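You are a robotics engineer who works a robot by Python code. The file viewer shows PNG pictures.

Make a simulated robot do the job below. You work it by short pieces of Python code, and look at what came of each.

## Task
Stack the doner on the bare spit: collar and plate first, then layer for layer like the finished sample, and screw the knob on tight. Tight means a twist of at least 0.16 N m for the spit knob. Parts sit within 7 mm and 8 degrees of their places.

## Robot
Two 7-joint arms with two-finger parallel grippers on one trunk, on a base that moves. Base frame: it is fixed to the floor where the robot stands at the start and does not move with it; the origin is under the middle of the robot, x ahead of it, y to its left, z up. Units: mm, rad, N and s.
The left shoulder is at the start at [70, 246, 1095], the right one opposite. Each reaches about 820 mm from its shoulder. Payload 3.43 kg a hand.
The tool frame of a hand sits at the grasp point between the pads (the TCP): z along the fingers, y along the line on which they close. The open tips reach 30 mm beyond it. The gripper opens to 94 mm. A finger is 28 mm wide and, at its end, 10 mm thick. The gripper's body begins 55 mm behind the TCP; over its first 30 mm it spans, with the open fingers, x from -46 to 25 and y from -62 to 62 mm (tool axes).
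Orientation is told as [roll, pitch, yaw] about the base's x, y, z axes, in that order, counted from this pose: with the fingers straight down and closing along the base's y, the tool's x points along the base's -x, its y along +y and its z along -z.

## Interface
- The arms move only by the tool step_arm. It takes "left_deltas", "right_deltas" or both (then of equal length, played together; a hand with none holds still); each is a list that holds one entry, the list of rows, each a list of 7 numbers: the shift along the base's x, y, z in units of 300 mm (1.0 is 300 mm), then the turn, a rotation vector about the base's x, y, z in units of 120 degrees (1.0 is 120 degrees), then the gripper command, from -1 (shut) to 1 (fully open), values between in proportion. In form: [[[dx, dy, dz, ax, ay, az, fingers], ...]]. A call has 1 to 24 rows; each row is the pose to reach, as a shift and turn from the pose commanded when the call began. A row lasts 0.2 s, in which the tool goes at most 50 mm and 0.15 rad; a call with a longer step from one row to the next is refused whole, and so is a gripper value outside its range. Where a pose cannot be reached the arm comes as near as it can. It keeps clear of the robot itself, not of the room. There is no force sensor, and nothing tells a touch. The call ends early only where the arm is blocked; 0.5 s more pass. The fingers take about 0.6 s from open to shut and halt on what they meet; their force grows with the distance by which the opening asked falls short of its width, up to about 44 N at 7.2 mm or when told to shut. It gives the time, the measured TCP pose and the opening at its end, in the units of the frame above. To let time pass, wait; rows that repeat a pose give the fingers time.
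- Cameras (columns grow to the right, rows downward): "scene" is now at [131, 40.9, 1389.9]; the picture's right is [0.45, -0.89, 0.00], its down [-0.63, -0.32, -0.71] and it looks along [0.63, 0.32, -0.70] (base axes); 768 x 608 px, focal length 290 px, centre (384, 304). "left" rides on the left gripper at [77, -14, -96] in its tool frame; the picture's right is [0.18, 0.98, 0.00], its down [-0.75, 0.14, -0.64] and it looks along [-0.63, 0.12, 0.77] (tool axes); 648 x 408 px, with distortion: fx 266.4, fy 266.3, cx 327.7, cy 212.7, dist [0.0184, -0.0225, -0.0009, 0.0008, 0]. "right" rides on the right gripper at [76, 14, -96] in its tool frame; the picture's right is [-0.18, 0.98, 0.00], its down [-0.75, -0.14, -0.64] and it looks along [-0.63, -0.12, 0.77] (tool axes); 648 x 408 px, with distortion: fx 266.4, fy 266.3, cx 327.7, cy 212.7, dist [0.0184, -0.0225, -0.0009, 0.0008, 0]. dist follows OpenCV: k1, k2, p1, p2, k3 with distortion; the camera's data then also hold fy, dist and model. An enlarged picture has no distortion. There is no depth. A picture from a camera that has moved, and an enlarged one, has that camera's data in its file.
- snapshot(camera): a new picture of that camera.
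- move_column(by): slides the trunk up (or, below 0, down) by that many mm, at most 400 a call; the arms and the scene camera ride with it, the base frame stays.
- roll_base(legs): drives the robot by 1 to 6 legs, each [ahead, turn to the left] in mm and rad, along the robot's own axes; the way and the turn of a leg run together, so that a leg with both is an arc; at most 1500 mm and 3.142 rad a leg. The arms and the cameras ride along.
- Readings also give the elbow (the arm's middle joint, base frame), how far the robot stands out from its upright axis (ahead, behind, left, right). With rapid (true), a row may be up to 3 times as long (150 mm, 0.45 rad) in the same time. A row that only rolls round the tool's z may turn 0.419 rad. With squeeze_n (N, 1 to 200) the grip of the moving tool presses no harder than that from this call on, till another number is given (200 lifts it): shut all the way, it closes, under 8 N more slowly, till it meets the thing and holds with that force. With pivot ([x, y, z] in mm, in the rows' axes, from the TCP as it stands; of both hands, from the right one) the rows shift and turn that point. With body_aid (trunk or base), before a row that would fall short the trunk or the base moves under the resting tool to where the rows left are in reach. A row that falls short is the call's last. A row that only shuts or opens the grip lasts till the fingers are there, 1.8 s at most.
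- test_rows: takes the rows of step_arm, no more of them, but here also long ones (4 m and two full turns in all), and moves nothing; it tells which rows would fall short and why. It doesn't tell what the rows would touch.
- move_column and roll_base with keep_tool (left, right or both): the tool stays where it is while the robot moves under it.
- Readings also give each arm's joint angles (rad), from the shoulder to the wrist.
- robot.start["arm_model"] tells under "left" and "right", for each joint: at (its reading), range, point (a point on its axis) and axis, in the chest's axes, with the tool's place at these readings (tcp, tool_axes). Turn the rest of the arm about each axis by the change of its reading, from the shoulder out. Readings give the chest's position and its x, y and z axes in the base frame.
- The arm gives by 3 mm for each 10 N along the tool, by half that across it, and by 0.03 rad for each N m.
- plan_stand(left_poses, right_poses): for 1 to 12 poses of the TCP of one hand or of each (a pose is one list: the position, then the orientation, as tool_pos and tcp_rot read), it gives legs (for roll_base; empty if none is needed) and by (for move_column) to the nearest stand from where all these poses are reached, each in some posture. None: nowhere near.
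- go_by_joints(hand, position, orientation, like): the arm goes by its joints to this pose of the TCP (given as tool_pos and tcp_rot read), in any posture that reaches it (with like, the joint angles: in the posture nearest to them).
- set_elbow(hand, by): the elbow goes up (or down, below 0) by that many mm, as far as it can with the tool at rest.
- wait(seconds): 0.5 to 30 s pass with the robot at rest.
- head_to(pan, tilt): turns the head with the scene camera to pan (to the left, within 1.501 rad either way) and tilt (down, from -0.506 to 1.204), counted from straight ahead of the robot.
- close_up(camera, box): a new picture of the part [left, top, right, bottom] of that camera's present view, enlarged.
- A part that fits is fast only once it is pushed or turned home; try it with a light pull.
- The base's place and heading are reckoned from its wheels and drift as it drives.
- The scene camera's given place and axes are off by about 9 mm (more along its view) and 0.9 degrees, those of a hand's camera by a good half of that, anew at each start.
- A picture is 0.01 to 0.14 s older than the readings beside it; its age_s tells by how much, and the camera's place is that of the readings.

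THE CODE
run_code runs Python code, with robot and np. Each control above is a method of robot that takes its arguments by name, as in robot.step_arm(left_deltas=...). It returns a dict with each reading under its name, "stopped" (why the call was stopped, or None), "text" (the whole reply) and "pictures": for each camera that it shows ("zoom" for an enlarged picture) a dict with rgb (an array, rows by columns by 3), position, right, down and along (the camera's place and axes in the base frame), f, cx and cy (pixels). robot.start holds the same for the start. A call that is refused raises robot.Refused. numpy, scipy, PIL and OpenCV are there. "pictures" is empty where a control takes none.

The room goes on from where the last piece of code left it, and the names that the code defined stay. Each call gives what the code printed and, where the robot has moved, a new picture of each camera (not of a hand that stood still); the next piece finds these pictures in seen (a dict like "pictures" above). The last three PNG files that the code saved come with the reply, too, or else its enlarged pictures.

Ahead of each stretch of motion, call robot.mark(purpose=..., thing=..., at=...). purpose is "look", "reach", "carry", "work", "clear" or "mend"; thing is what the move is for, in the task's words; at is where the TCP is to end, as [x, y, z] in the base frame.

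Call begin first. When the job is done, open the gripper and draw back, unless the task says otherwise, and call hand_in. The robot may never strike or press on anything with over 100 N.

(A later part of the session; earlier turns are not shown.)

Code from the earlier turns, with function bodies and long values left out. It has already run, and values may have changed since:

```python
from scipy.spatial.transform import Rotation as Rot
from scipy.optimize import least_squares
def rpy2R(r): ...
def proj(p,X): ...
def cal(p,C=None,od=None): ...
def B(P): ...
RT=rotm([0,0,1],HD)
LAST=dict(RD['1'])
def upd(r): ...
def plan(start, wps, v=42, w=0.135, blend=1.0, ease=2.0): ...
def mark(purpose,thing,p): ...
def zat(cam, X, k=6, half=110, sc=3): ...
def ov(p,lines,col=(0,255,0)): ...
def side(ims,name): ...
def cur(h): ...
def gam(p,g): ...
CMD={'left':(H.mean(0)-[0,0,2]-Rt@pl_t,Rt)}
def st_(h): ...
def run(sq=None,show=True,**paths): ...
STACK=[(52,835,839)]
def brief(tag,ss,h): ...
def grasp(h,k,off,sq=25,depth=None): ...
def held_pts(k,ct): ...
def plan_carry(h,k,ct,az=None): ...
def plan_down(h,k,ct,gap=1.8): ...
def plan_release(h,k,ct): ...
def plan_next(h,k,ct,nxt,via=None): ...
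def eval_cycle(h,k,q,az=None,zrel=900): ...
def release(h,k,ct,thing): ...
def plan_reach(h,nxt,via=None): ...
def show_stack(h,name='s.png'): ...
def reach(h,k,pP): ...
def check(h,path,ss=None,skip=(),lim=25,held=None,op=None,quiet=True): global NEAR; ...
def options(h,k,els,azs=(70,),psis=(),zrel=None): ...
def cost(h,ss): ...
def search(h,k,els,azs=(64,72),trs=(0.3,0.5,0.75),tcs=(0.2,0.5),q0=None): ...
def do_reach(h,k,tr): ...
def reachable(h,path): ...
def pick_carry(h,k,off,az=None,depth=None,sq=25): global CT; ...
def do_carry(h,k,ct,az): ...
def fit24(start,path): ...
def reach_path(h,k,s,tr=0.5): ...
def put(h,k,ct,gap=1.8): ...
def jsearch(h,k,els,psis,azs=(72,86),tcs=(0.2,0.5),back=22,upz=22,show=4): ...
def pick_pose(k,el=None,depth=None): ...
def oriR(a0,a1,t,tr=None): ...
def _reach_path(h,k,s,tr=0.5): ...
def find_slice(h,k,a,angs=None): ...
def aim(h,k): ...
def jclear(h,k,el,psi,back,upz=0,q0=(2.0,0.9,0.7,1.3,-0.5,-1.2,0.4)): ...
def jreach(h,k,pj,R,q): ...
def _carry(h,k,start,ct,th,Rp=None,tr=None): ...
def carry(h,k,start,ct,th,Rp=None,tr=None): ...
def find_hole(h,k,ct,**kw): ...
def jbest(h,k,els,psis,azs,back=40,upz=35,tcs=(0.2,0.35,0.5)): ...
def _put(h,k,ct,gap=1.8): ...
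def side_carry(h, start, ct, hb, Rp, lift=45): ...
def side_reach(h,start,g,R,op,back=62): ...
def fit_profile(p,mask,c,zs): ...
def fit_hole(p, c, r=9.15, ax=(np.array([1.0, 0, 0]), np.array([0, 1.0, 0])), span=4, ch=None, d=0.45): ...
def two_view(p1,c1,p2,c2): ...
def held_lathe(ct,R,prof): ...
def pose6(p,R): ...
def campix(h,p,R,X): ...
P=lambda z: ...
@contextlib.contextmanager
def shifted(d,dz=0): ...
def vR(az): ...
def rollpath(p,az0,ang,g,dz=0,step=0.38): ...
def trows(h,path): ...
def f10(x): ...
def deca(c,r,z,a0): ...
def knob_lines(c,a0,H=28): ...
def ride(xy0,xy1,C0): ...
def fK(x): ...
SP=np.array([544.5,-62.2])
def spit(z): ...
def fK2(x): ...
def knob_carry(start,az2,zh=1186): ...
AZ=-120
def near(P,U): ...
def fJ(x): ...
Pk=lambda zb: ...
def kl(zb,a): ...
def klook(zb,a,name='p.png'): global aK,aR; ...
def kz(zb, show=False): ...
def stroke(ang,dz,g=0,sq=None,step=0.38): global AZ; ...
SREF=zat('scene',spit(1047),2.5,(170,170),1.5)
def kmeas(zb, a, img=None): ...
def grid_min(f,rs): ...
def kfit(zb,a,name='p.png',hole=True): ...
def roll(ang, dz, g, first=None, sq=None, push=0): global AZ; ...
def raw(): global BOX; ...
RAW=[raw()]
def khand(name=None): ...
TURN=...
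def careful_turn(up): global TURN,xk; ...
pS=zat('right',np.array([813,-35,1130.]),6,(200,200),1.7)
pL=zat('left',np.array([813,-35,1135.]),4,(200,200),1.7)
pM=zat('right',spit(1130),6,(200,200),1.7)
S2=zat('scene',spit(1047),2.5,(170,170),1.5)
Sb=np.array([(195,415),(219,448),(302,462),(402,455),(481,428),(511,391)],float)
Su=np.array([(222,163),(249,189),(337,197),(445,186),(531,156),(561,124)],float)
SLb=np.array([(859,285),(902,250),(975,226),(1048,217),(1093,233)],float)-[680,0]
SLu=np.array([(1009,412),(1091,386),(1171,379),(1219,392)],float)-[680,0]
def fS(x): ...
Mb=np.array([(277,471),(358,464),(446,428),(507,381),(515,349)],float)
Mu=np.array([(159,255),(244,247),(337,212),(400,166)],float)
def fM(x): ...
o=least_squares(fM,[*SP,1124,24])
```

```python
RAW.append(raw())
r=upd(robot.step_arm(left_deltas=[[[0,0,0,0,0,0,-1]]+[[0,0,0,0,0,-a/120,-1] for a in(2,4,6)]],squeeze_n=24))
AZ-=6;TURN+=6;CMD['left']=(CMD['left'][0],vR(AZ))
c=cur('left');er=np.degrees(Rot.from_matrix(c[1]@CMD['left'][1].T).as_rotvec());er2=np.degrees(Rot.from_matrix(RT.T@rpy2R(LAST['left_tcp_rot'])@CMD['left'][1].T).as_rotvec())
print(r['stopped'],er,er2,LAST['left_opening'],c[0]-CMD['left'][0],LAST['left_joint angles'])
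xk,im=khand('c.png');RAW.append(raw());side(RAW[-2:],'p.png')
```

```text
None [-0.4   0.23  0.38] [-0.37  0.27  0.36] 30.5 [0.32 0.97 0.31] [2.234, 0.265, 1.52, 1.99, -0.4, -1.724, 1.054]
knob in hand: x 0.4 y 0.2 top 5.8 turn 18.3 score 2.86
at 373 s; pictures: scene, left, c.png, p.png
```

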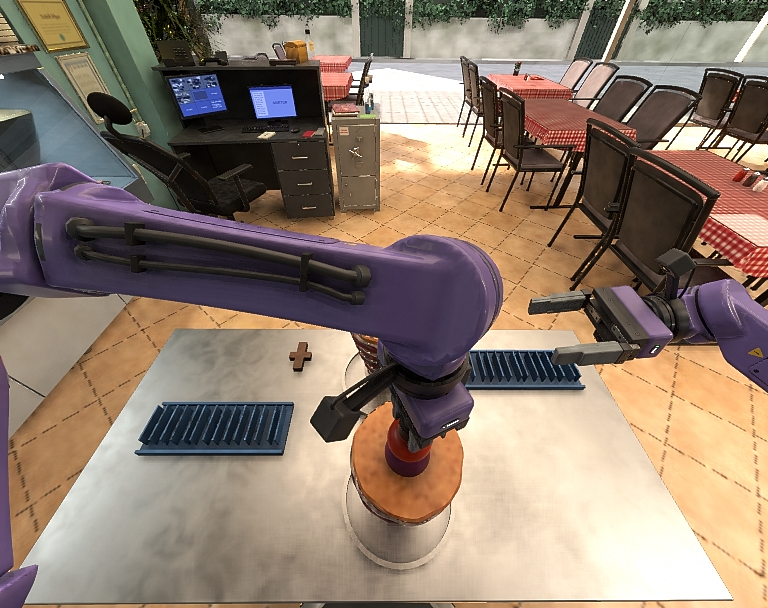

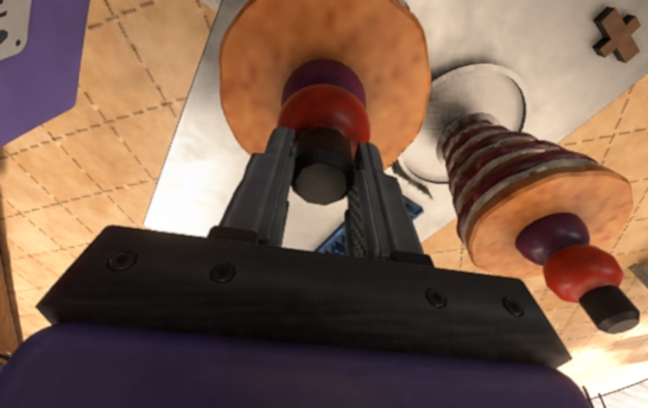

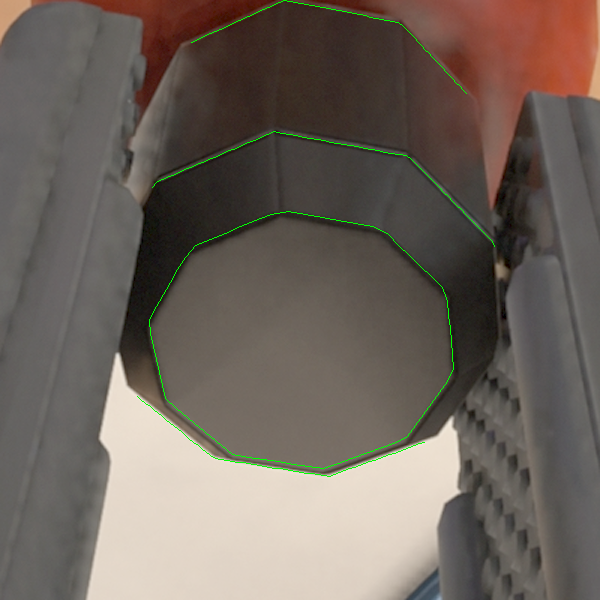

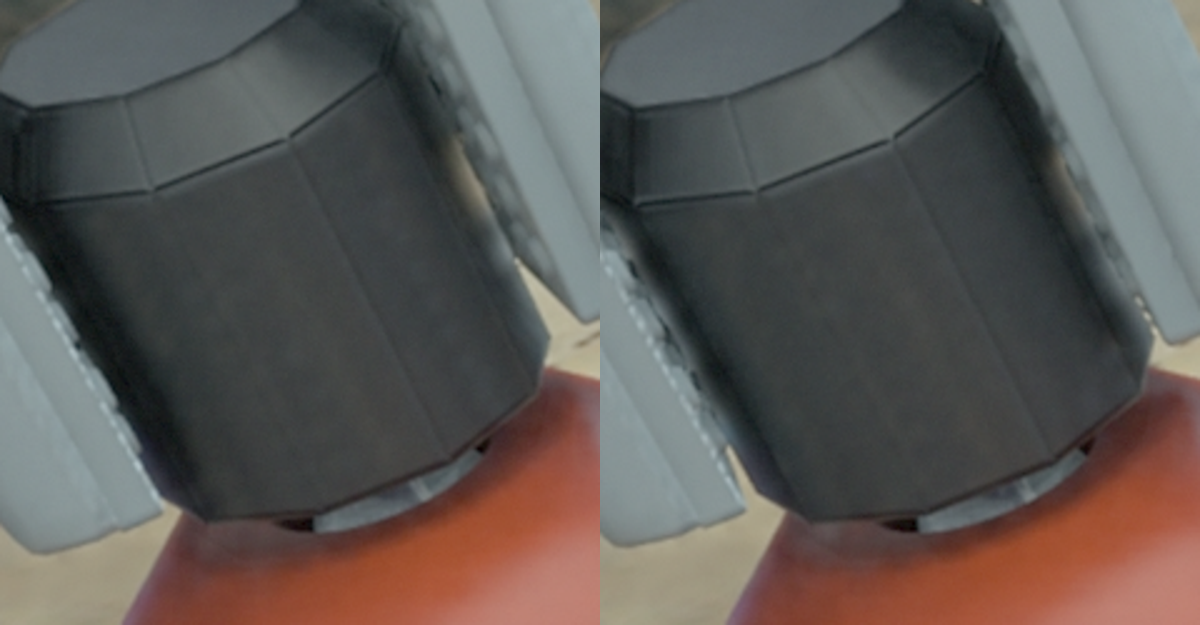

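```python
r=upd(robot.step_arm(left_deltas=[[[0,0,0,0,0,-a/120,-1] for a in(6,12,17,20,22,24)]],squeeze_n=28))
AZ-=24;TURN+=24;CMD['left']=(CMD['left'][0],vR(AZ))
c=cur('left');er=np.degrees(Rot.from_matrix(c[1]@CMD['left'][1].T).as_rotvec());er2=np.degrees(Rot.from_matrix(RT.T@rpy2R(LAST['left_tcp_rot'])@CMD['left'][1].T).as_rotvec())
print(r['stopped'],er,er2,LAST['left_opening'],c[0]-CMD['left'][0],LAST['left_joint angles']);YL=(er[2]+er2[2])/2
xk,im=khand('c.png');RAW.append(raw());side(RAW[-2:],'p.png')
```

```text
None [-0.12  0.05  1.11] [-0.  -0.   1.1] 30.9 [-0.04 -0.65  1.17] [2.136, 0.262, 1.599, 1.988, -0.426, -1.826, 0.745]
knob in hand: x 0.4 y 0.1 top 5.8 turn -5.1 score 2.79
at 375 s; pictures: scene, left, c.png, p.png
```

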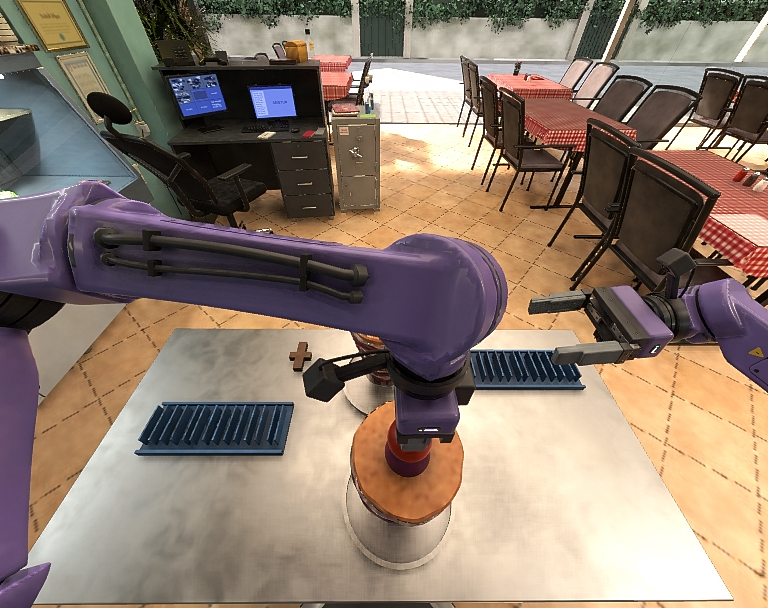

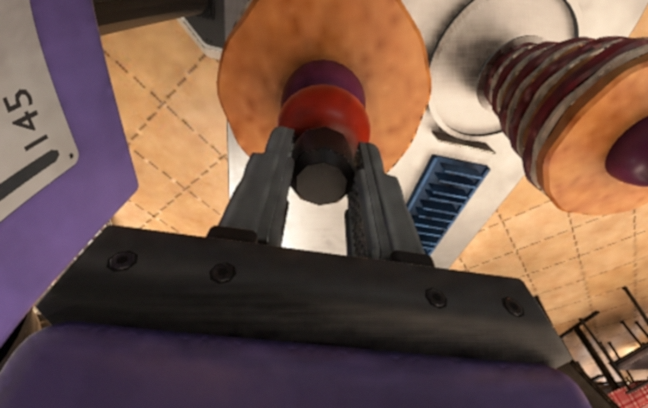

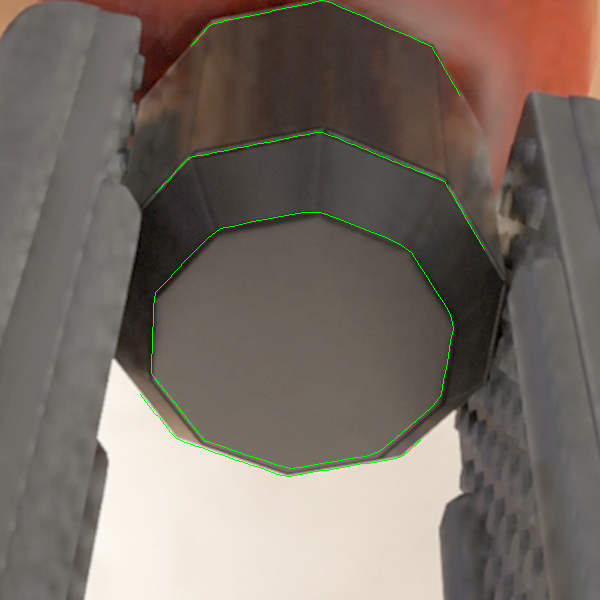

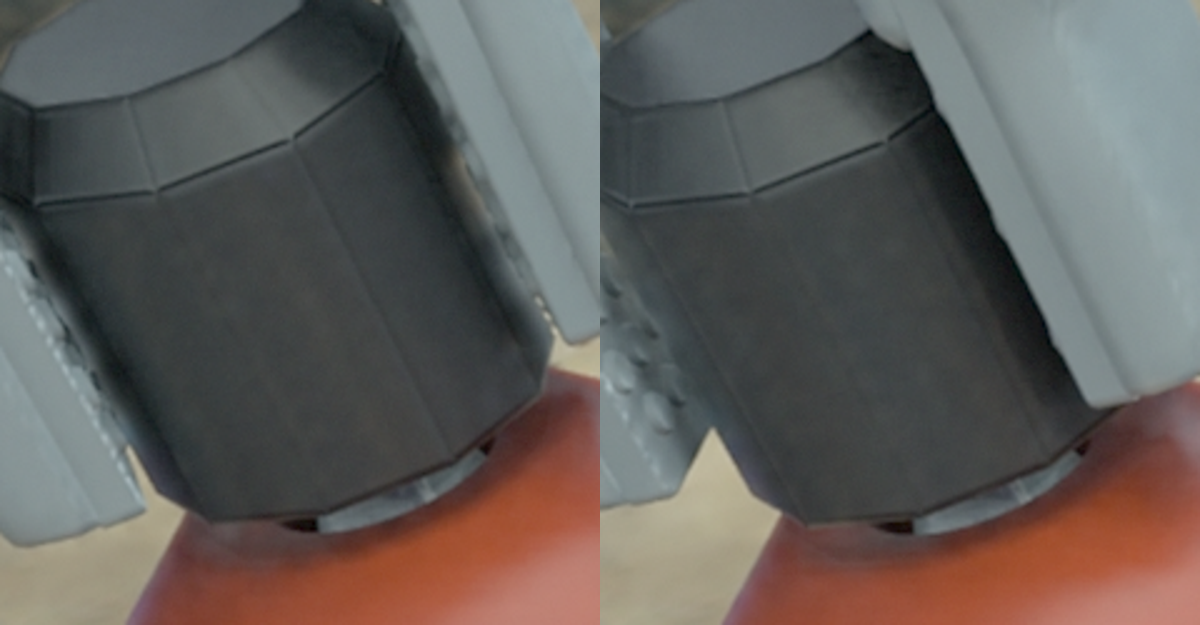

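```python
s=st_('left');run(left=[(s[0]+[0,0,2],s[1],0),(s[0]+[0,0,4],s[1],0)]);RAW.append(raw());side(RAW[-2:],'p.png')
s=st_('left')
p9=[(s[0],s[1],56)]+plan((s[0],s[1],56),[(s[0]+[0,0,45],s[1],62,18),(np.array([600,200,1190.]),s[1],80,40)],blend=0.9)
STACK.append((16,1123.5,1152))
ss=check('left',p9,lim=60);print(brief('clear',ss,'left'),reachable('left',p9))
```

```text
left at [ 543.   -63.  1161.4] cam [-0.1 -0.7 -2.8] read [ 1.1  0.2 -3.4] rot [-0.1  0.1  1. ] open 30.8 q [ 2.12  0.26  1.61  1.99 -0.43 -1.84  0.76] psi 66 t 375.7
 rows 13 near: stack/hand 11@0, spit/hand 18@0
clear[psi 65..87->87 lim j4 0.27 q6 -2.33 err 0] True
at 376 s; pictures: scene, p.png
```

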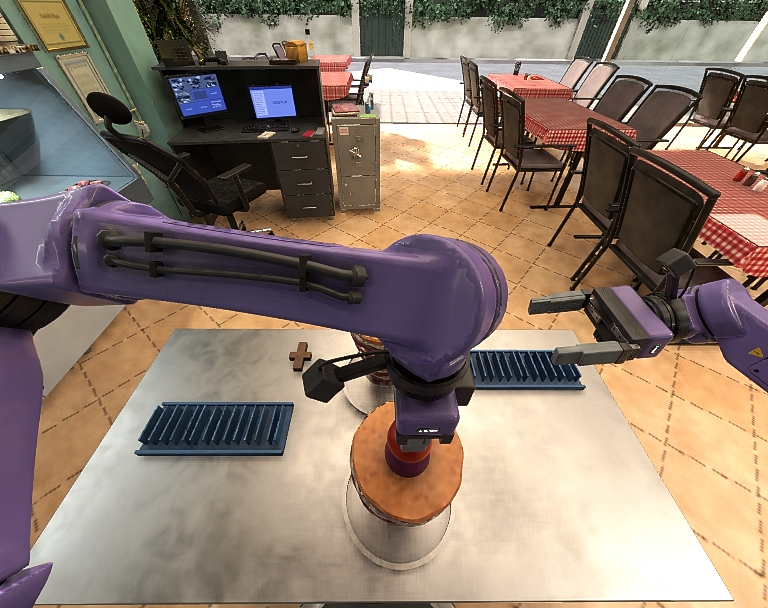

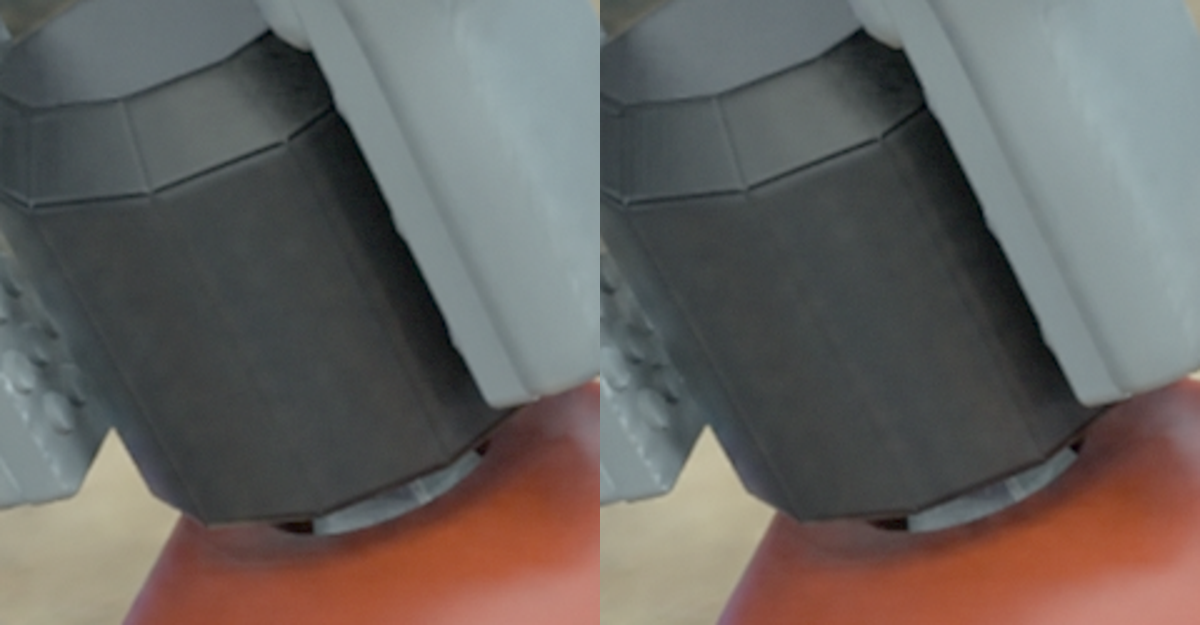

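```python
p9=[(s[0],s[1],56)]+plan((s[0],s[1],56),[(s[0]+[0,0,45],s[1],62,18),(np.array([660,220,1190.]),s[1],80,40)],blend=0.9)
ss=check('left',p9,lim=60)
if reachable('left',p9):
    mark("clear","spit knob",p9[-1][0]);run(left=p9)
    a=zat('right',spit(985),2,(190,204),1.9);b_=zat('right',np.array([814,-35,985.]),2,(190,204),1.9)
    side([ov(gam(a,0.7),[]),ov(gam(b_,0.7),[])],'c.png')
    a=zat('scene',spit(1060),2.5,(170,230),1.6);b_=zat('scene',np.array([814,-35,985.]),3.5,(170,280),1.32)
    side([ov(a,[]),ov(b_,[])],'t.png');RAW.append(raw());side(RAW[-2:],'p.png')
```

```text
rows 14 near: stack/hand 11@0, spit/hand 18@0
left at [ 660.  220. 1190.] cam [0.2 1.7 0.5] read [2.  0.3 1. ] rot [-0.1  0.2  0.4] open 79.7 q [ 2.11  1.1   1.52  2.03 -0.27 -2.34  0.3 ] psi 89 t 379.2
at 379 s; pictures: scene, left, c.png, t.png, p.png
```

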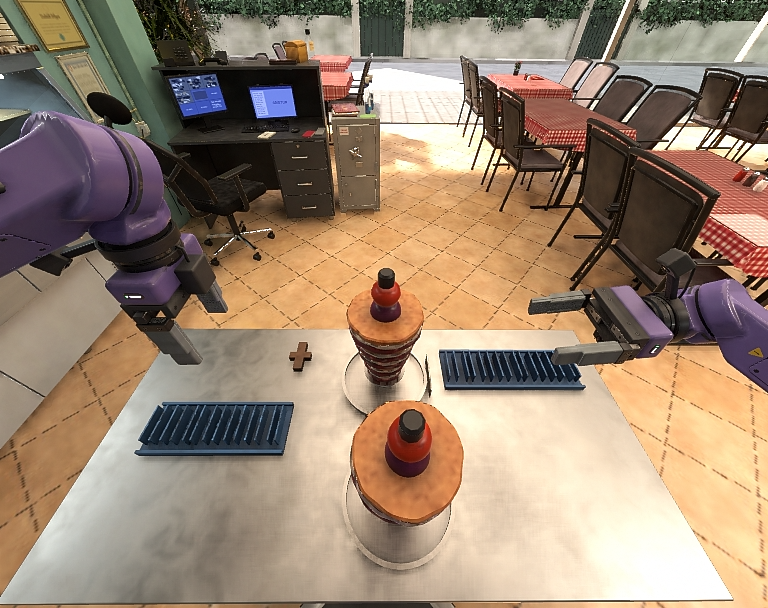

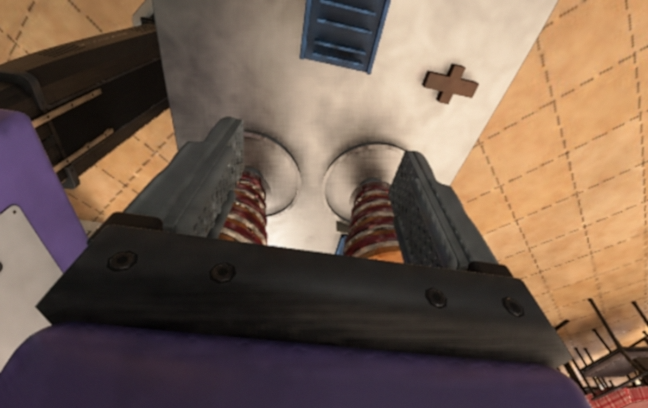

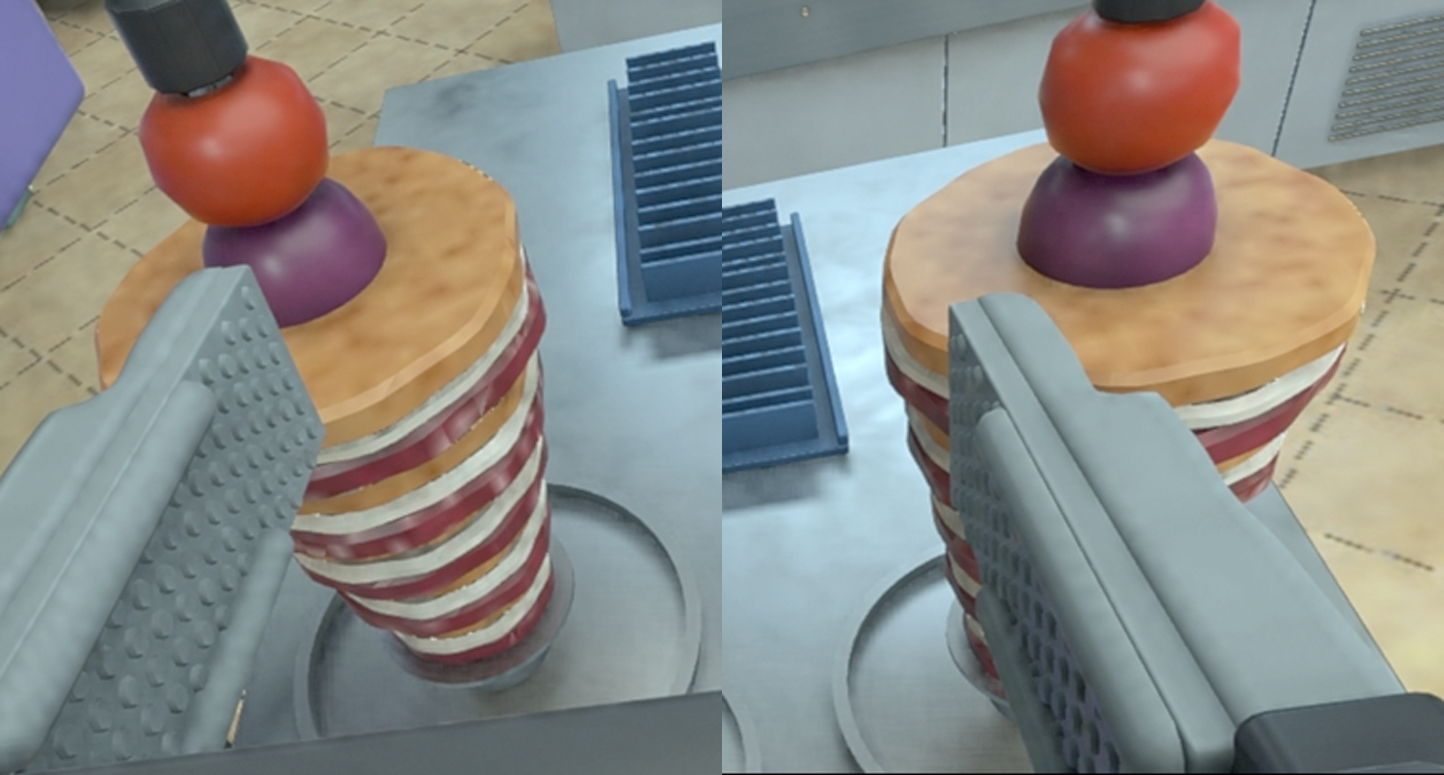

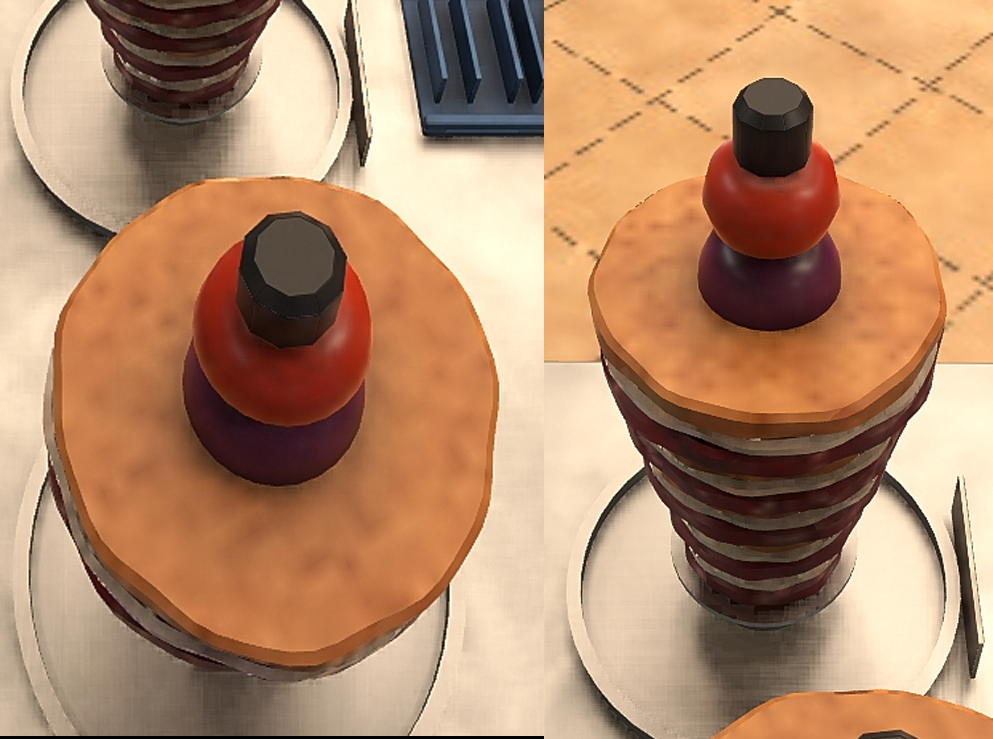

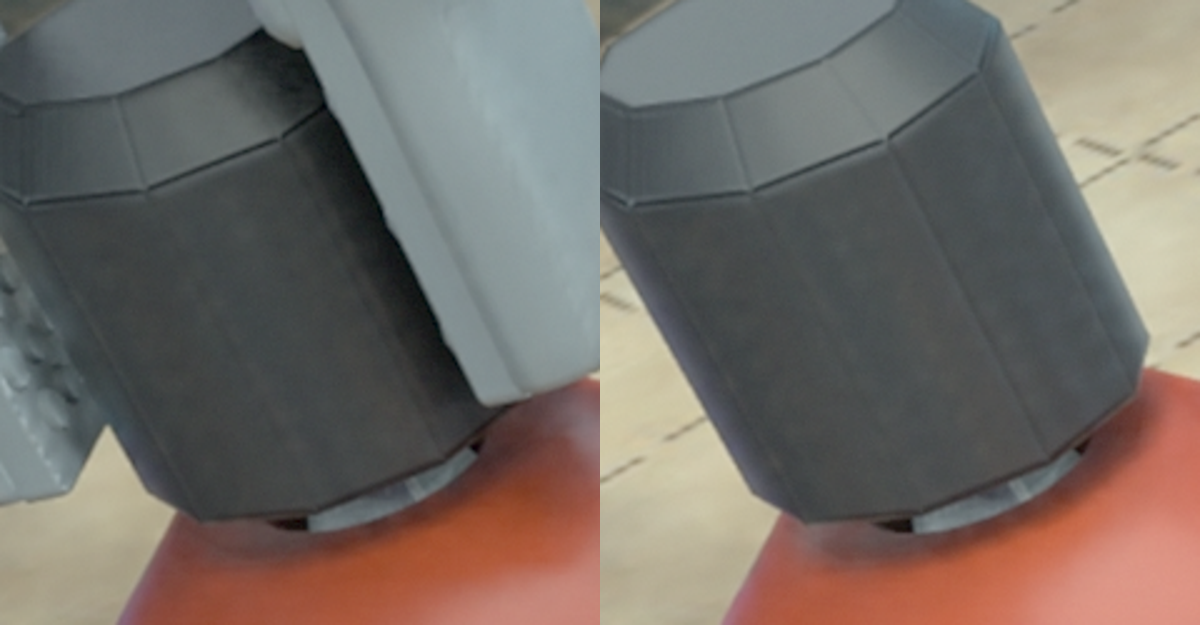

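Request:
hand_in()

```text
Handed in.
```

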